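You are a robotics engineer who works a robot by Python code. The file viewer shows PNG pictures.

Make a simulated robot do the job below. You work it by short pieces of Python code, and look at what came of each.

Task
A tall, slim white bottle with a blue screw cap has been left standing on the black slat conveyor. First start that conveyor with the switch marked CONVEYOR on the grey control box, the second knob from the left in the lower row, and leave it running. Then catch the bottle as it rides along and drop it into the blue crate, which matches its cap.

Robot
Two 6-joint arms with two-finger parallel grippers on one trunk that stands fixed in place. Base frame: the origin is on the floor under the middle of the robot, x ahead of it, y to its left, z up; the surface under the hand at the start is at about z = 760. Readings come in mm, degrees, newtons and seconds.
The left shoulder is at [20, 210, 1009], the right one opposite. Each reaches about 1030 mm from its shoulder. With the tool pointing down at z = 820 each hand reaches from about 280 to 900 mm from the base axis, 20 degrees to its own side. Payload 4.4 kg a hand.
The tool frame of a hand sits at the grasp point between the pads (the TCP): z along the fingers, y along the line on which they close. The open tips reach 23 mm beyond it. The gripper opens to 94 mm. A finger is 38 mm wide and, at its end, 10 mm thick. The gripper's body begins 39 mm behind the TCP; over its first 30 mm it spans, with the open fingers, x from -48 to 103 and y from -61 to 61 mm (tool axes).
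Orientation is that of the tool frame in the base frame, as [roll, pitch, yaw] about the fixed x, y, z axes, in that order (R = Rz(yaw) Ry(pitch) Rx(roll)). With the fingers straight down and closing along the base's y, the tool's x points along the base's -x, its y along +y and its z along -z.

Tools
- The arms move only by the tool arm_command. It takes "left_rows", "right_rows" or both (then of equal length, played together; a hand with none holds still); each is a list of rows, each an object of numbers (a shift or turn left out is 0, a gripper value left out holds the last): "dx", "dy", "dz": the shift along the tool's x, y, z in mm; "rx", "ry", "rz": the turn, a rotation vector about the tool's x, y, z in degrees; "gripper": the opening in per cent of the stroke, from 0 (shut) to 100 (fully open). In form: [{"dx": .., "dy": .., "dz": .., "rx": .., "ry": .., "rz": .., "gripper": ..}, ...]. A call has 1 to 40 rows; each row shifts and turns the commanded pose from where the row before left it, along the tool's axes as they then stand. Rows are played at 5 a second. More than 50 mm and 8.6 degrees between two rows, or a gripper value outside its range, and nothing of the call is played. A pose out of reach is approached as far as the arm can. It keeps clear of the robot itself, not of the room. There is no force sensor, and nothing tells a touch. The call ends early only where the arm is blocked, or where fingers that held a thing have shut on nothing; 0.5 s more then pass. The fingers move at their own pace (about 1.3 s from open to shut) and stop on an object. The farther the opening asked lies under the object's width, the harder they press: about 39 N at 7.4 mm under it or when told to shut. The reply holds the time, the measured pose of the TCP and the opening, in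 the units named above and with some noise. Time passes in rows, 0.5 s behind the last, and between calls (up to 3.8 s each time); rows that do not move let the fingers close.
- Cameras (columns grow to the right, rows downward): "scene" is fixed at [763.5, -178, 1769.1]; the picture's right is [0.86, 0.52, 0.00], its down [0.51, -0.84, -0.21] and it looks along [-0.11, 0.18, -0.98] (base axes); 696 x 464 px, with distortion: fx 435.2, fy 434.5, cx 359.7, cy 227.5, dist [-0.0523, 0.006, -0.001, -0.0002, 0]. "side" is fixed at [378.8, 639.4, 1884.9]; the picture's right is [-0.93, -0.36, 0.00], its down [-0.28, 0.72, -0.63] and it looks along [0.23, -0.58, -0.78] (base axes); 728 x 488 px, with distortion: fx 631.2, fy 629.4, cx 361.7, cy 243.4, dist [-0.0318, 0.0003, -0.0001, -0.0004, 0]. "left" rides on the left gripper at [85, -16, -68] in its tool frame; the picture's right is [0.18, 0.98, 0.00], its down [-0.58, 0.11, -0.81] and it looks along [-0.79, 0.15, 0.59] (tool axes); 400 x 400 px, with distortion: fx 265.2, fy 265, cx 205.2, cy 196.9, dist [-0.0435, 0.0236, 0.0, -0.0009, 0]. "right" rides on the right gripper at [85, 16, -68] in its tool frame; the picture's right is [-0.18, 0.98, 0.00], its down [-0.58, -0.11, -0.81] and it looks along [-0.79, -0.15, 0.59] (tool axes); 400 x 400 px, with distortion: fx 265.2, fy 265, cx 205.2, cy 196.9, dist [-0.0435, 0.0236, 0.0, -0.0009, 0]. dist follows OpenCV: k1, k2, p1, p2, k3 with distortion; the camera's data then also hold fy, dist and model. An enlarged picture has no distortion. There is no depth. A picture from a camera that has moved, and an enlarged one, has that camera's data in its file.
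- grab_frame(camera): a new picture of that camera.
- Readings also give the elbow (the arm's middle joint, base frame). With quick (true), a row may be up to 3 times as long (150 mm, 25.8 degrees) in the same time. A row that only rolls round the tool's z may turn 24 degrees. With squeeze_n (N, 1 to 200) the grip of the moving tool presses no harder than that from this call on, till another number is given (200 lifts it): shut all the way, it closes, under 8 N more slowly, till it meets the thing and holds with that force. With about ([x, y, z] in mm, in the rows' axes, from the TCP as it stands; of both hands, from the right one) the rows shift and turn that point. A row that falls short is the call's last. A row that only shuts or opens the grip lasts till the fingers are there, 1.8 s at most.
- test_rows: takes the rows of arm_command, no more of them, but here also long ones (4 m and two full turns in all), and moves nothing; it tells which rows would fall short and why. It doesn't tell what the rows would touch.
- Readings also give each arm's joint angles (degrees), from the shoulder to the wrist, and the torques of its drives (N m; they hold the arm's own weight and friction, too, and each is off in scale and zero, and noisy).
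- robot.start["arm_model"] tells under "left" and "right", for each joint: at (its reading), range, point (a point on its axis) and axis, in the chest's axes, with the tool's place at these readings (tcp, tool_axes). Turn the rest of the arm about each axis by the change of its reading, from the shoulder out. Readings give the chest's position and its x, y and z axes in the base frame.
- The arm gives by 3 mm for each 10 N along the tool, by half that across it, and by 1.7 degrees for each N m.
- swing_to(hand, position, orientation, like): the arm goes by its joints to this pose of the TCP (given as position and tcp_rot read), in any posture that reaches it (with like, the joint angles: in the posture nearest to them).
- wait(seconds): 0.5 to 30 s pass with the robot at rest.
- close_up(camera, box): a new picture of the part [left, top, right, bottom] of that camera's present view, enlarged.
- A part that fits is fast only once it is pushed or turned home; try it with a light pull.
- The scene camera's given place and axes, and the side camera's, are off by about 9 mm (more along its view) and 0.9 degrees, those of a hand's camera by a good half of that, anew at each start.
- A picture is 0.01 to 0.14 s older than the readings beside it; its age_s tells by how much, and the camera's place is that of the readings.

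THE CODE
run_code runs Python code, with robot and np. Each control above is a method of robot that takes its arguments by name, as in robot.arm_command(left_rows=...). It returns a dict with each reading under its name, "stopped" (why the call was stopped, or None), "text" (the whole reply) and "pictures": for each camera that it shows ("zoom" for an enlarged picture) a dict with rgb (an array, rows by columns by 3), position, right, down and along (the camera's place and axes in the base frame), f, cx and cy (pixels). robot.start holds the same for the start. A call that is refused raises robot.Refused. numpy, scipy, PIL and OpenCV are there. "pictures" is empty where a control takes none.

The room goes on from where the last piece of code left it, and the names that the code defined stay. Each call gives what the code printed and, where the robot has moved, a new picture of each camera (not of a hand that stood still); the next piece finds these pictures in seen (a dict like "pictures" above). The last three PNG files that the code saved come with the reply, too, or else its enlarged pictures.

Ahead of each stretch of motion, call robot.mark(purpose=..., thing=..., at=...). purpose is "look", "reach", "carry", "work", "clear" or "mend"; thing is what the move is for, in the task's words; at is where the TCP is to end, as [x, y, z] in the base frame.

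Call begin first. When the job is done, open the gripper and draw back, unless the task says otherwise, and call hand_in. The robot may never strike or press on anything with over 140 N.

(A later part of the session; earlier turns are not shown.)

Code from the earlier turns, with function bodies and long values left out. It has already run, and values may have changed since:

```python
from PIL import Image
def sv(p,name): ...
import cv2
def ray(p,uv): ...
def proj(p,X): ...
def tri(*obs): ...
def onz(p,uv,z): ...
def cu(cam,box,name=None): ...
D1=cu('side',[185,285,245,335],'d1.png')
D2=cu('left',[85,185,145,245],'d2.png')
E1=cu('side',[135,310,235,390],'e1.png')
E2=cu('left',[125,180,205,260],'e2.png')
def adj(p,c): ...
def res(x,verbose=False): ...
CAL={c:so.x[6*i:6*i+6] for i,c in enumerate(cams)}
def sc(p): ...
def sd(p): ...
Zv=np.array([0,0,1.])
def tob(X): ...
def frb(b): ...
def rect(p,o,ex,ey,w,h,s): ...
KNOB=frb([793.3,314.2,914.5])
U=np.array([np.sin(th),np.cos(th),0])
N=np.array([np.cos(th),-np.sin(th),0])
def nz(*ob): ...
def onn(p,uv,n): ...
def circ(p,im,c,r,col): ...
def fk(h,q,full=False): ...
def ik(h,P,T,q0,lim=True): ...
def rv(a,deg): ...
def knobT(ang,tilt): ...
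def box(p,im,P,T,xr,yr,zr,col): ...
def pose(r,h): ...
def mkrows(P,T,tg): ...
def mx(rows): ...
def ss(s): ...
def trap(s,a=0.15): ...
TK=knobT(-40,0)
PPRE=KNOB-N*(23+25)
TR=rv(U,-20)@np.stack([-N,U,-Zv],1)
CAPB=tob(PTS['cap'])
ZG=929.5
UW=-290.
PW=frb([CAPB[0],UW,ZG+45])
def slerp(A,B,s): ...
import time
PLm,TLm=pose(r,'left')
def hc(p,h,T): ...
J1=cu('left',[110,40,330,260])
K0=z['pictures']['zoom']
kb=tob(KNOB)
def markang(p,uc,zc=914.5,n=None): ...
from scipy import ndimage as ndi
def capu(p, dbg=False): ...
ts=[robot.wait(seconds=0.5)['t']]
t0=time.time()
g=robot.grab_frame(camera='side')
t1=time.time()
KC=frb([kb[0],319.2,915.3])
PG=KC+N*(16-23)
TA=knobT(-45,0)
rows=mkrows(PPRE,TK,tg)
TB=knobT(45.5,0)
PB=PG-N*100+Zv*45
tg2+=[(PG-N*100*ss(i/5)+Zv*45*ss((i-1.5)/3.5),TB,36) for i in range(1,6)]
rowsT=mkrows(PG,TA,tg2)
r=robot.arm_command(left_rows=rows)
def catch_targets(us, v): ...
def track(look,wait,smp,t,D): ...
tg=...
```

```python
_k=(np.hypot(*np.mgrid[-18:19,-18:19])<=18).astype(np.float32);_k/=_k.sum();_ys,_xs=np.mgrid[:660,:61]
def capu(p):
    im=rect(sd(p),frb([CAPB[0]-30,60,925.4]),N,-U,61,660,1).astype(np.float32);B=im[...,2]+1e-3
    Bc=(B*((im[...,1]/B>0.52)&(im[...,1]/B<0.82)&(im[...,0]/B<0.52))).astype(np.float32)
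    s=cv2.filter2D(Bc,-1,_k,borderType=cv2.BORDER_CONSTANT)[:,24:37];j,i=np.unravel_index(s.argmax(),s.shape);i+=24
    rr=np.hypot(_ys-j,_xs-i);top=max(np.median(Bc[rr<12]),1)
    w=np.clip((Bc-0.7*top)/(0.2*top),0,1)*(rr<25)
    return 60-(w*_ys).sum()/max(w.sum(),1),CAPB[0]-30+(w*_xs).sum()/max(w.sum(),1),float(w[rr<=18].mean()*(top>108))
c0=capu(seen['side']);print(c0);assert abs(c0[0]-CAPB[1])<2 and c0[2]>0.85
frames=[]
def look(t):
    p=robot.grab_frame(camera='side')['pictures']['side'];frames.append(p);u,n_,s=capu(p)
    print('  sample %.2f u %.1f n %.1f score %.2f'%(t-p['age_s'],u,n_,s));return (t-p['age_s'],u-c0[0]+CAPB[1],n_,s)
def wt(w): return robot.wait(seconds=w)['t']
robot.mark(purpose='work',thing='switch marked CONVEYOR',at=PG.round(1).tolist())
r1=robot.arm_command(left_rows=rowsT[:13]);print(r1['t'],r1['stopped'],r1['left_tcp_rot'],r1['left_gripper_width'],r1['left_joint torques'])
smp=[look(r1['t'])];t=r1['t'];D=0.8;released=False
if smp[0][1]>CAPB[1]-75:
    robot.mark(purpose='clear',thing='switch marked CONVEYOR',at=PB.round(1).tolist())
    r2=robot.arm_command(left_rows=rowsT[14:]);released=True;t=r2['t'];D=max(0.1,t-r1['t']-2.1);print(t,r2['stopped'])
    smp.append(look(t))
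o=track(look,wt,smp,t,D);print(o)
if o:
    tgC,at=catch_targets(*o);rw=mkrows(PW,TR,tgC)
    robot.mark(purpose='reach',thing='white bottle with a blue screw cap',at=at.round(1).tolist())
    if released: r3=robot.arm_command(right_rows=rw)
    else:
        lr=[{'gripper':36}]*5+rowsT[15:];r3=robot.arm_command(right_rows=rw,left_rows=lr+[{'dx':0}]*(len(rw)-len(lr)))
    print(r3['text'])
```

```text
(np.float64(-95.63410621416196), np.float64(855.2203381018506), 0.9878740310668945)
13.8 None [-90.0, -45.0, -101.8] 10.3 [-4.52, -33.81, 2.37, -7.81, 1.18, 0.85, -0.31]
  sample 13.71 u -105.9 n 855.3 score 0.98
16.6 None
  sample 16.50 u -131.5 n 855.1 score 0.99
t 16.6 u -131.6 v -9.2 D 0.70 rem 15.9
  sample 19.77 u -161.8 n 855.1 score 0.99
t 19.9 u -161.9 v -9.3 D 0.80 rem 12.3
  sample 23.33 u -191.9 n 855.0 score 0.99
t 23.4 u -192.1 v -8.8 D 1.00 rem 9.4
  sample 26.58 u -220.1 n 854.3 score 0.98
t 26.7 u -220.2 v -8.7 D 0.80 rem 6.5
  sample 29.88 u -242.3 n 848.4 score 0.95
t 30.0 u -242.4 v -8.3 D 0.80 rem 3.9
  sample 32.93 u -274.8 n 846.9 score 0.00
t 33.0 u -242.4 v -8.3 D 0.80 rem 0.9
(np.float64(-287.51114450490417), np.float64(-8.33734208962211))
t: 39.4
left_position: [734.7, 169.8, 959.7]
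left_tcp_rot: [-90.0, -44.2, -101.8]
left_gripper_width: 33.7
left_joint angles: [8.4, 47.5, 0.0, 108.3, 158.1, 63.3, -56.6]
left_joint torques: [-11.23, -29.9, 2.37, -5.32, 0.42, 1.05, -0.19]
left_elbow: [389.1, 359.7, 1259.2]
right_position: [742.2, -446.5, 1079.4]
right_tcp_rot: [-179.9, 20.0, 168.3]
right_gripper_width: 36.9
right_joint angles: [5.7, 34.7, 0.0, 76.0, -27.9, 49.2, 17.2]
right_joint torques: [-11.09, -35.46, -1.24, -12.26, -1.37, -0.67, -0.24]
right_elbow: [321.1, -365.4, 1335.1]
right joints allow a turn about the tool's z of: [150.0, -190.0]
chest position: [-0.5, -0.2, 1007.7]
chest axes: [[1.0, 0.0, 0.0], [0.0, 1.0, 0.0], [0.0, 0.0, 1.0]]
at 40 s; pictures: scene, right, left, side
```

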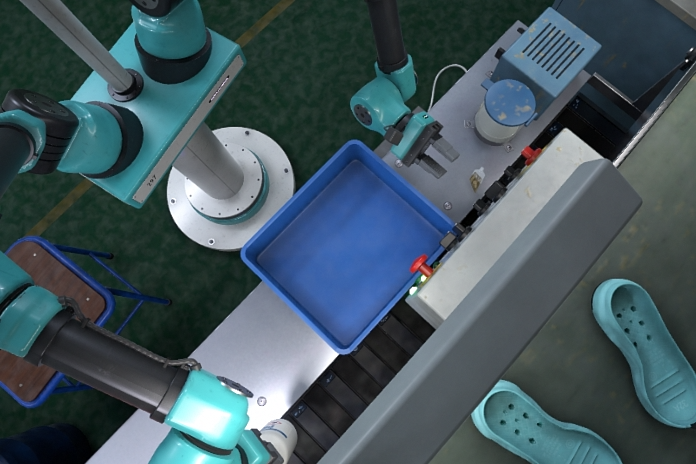

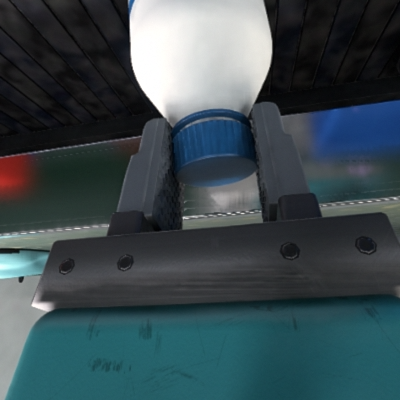

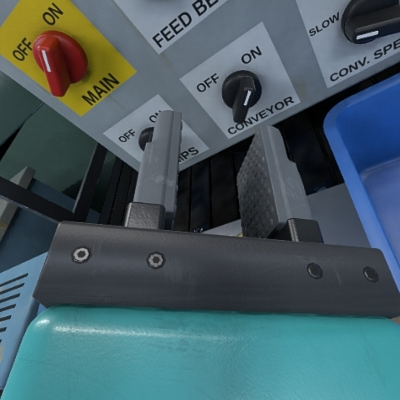

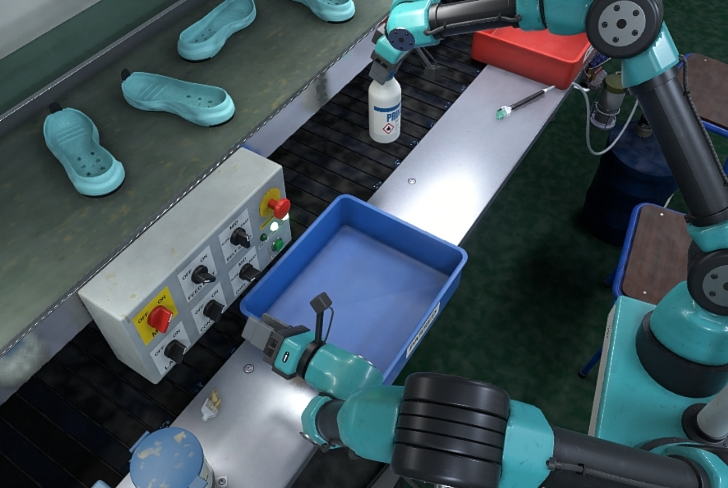

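```python
PH=tgC[-1][0];print(tob(PH))
M1=cu('side',[335,45,435,155]);M2=cu('scene',[240,400,330,464])
for nm,p in(('o1',sd(M1)),('o2',sc(M2))):
    im=p['rgb'].copy()
    for z,r_ in((925.4,19),(865,35),(736,35)): circ(p,im,[*PH[:2],z+150],r_,(255,0,0))
    Image.fromarray(im).save(nm+'.png')
print([tob(onz(sc(seen['scene']),uv,850)) for uv in((356,139),(240,252),(344,355))])
```

```text
[ 819.4 -282.5 1079.5]
[array([496. , 271.6, 850. ]), array([491.1, -90.7, 850. ]), array([804.1, -92.7, 850. ])]
at 45 s; pictures: o1.png, o2.png
```

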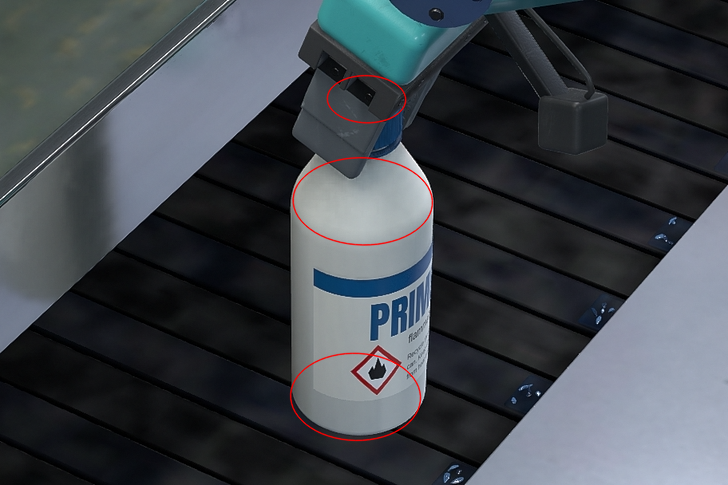

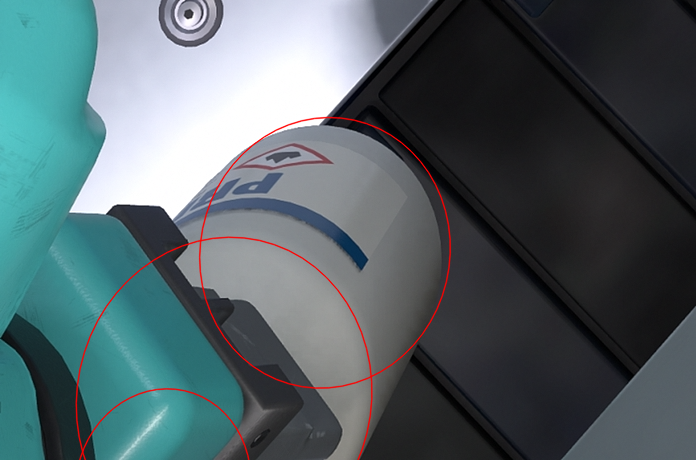

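```python
hb=tob(PH);eb=np.array([650,55,956.5]);n=20;tg=[]
for i in range(1,n+1):
    a=ss(i/14);b=ss((i-10)/10)
    tg.append((frb([*(hb[:2]+(eb[:2]-hb[:2])*a),hb[2]+(eb[2]-hb[2])*b]),TR,0))
rw=mkrows(PH,TR,tg);print(mx(rw),[tob(g[0]).tolist() for g in tg[7:14]])
tt=robot.test_rows(right_rows=rw)['text'];print(tt,ik('right',tg[-1][0],TR,r3['right_joint angles']));assert 'every row' in tt
PE=tg[-1][0]
robot.mark(purpose='carry',thing='white bottle with a blue screw cap',at=PE.round(1).tolist())
r4=robot.arm_command(right_rows=rw);print(r4['text'])
M1=cu('side',[290,170,470,320]);p=sd(M1);im=p['rgb'].copy();circ(p,im,[*PE[:2],763],35,(255,0,0));Image.fromarray(im).save('o1.png')
```

```text
(np.float64(40.2), np.float64(0.0)) [[716.7, -77.8, 1079.5], [699.4, -43.4, 1079.5], [683.6, -11.9, 1079.5], [670.0, 15.1, 1076.1], [659.4, 36.3, 1066.7], [652.5, 50.1, 1052.9], [650.0, 55.0, 1036.2]]
every row is in reach (array([-19.94409552,  39.13663158,   0.        , 112.84279391,
       -63.16225531,  32.50159876,  84.32936135]), np.float64(3.791520948250342e-13))
t: 53.7
left_position: [734.7, 169.7, 959.8]
left_tcp_rot: [-90.0, -44.2, -101.8]
left_gripper_width: 33.7
left_joint angles: [8.4, 47.5, 0.0, 108.3, 158.1, 63.3, -56.6]
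left_joint torques: [-11.14, -29.65, 2.37, -5.35, 0.37, 1.12, -0.23]
left_elbow: [389.1, 359.7, 1259.2]
right_position: [647.9, -81.9, 959.0]
right_tcp_rot: [179.8, 19.9, 168.1]
right_gripper_width: 36.5
right_joint angles: [-19.9, 38.9, 0.0, 112.7, -62.5, 32.4, 83.6]
right_joint torques: [-9.79, -26.3, -1.38, -6.72, -0.51, -0.34, -0.12]
right_elbow: [325.7, -222.9, 1365.3]
right joints allow a turn about the tool's z of: [80.0, -250.0]
chest position: [-0.5, -0.2, 1007.7]
chest axes: [[1.0, -0.0001, 0.0], [0.0001, 1.0, 0.0], [0.0, 0.0, 1.0]]
at 54 s; pictures: scene, right, side, o1.png
```

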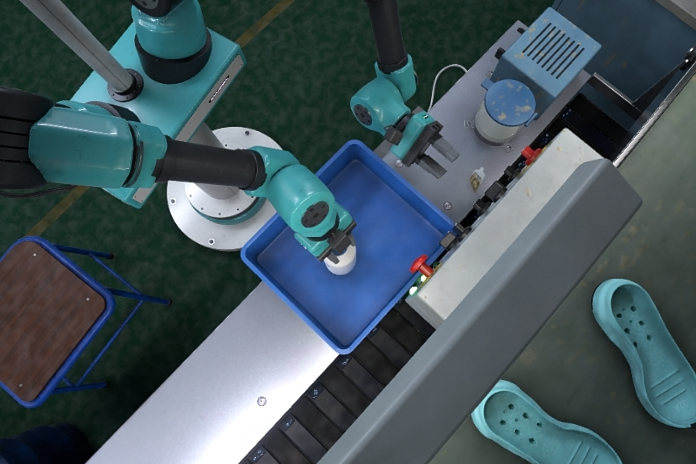

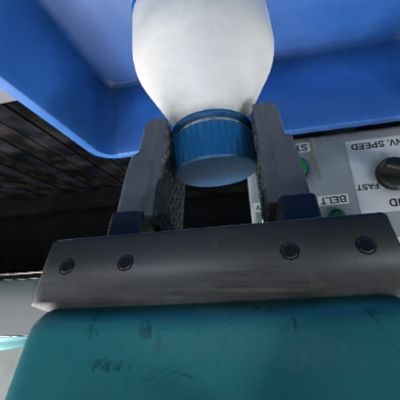

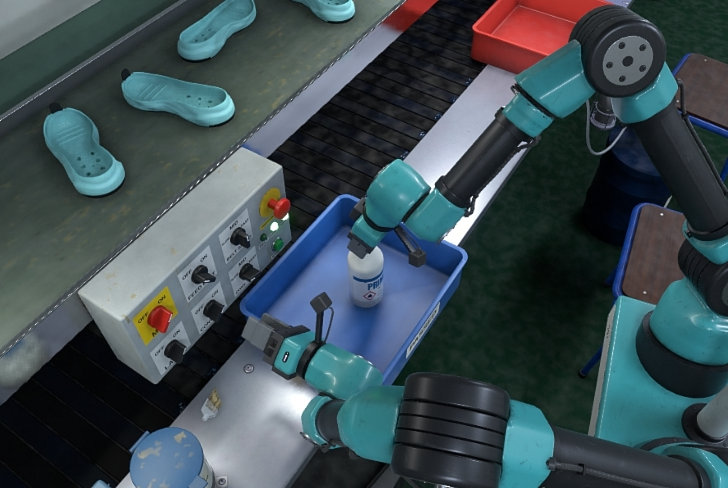

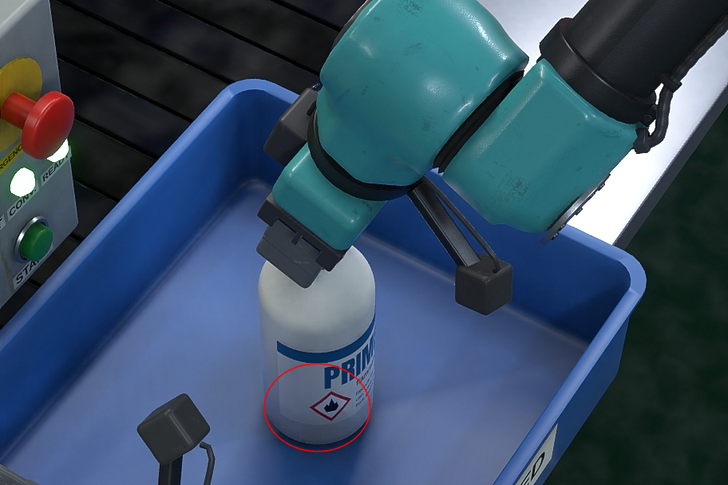

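```python
fb=eb+np.array([-55,-70,135]);PF=frb(fb)
tg=[(PE,TR,100)]
for i in range(1,8):
    a=ss(i/7);b=ss((i-2.5)/4.5)
    tg.append((frb([eb[0]-55*a,eb[1]-70*b,eb[2]+135*a]),TR,100))
rw=mkrows(PE,TR,tg);print(mx(rw))
robot.mark(purpose='clear',thing='white bottle with a blue screw cap',at=PF.round(1).tolist())
r5=robot.arm_command(right_rows=rw);print(r5['text'])
cu('side',[120,170,440,390],'o1.png');cu('side',[330,20,520,147],'o2.png')
robot.wait(seconds=1.5);cu('side',[330,20,520,147],'o3.png');
```

```text
(np.float64(36.4), np.float64(0.0))
t: 58.0
left_position: [734.7, 169.9, 959.8]
left_tcp_rot: [-89.9, -44.2, -101.8]
left_gripper_width: 33.7
left_joint angles: [8.4, 47.5, 0.0, 108.3, 158.1, 63.3, -56.6]
left_joint torques: [-11.39, -29.68, 2.47, -5.18, 0.47, 1.09, -0.21]
left_elbow: [389.1, 359.7, 1259.2]
right_position: [579.2, -140.1, 1092.7]
right_tcp_rot: [179.9, 20.0, 168.3]
right_gripper_width: 93.6
right_joint angles: [-23.4, 21.3, 0.0, 117.0, -46.9, 41.9, 67.5]
right_joint torques: [-7.9, -19.11, -0.69, -9.29, -0.91, -0.14, -0.05]
right_elbow: [216.4, -276.1, 1430.9]
right joints allow a turn about the tool's z of: [100.0, -240.0]
chest position: [-0.5, -0.2, 1007.7]
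chest axes: [[1.0, 0.0, 0.0], [0.0, 1.0, 0.0], [0.0, 0.0, 1.0]]
at 62 s; pictures: scene, right, side, o1.png, o2.png, o3.png
```

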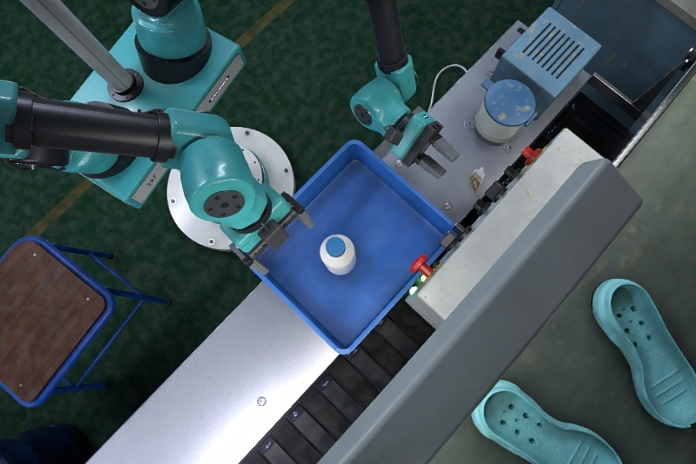

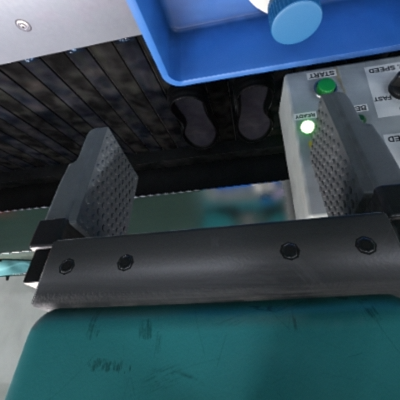

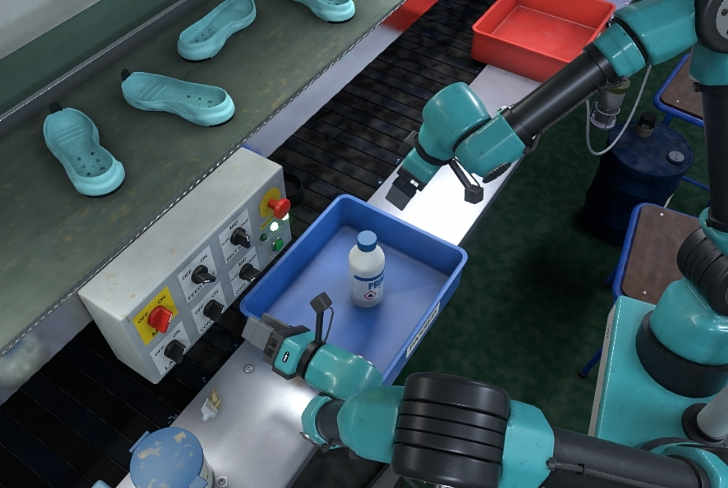

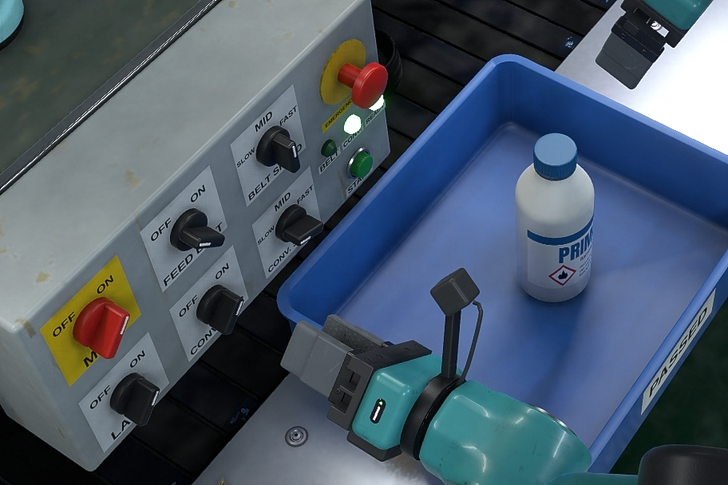

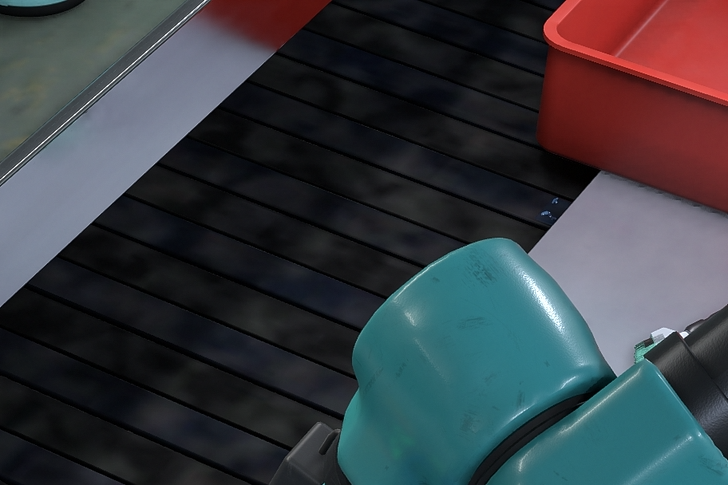

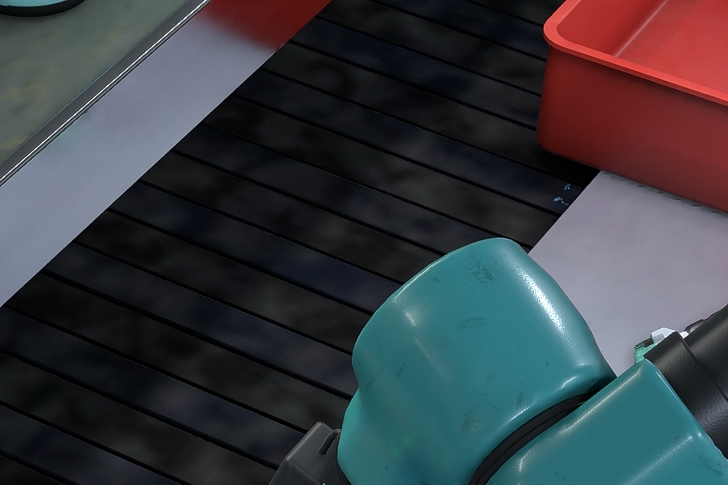

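Request:
hand_in()

```text
Handed in.
```

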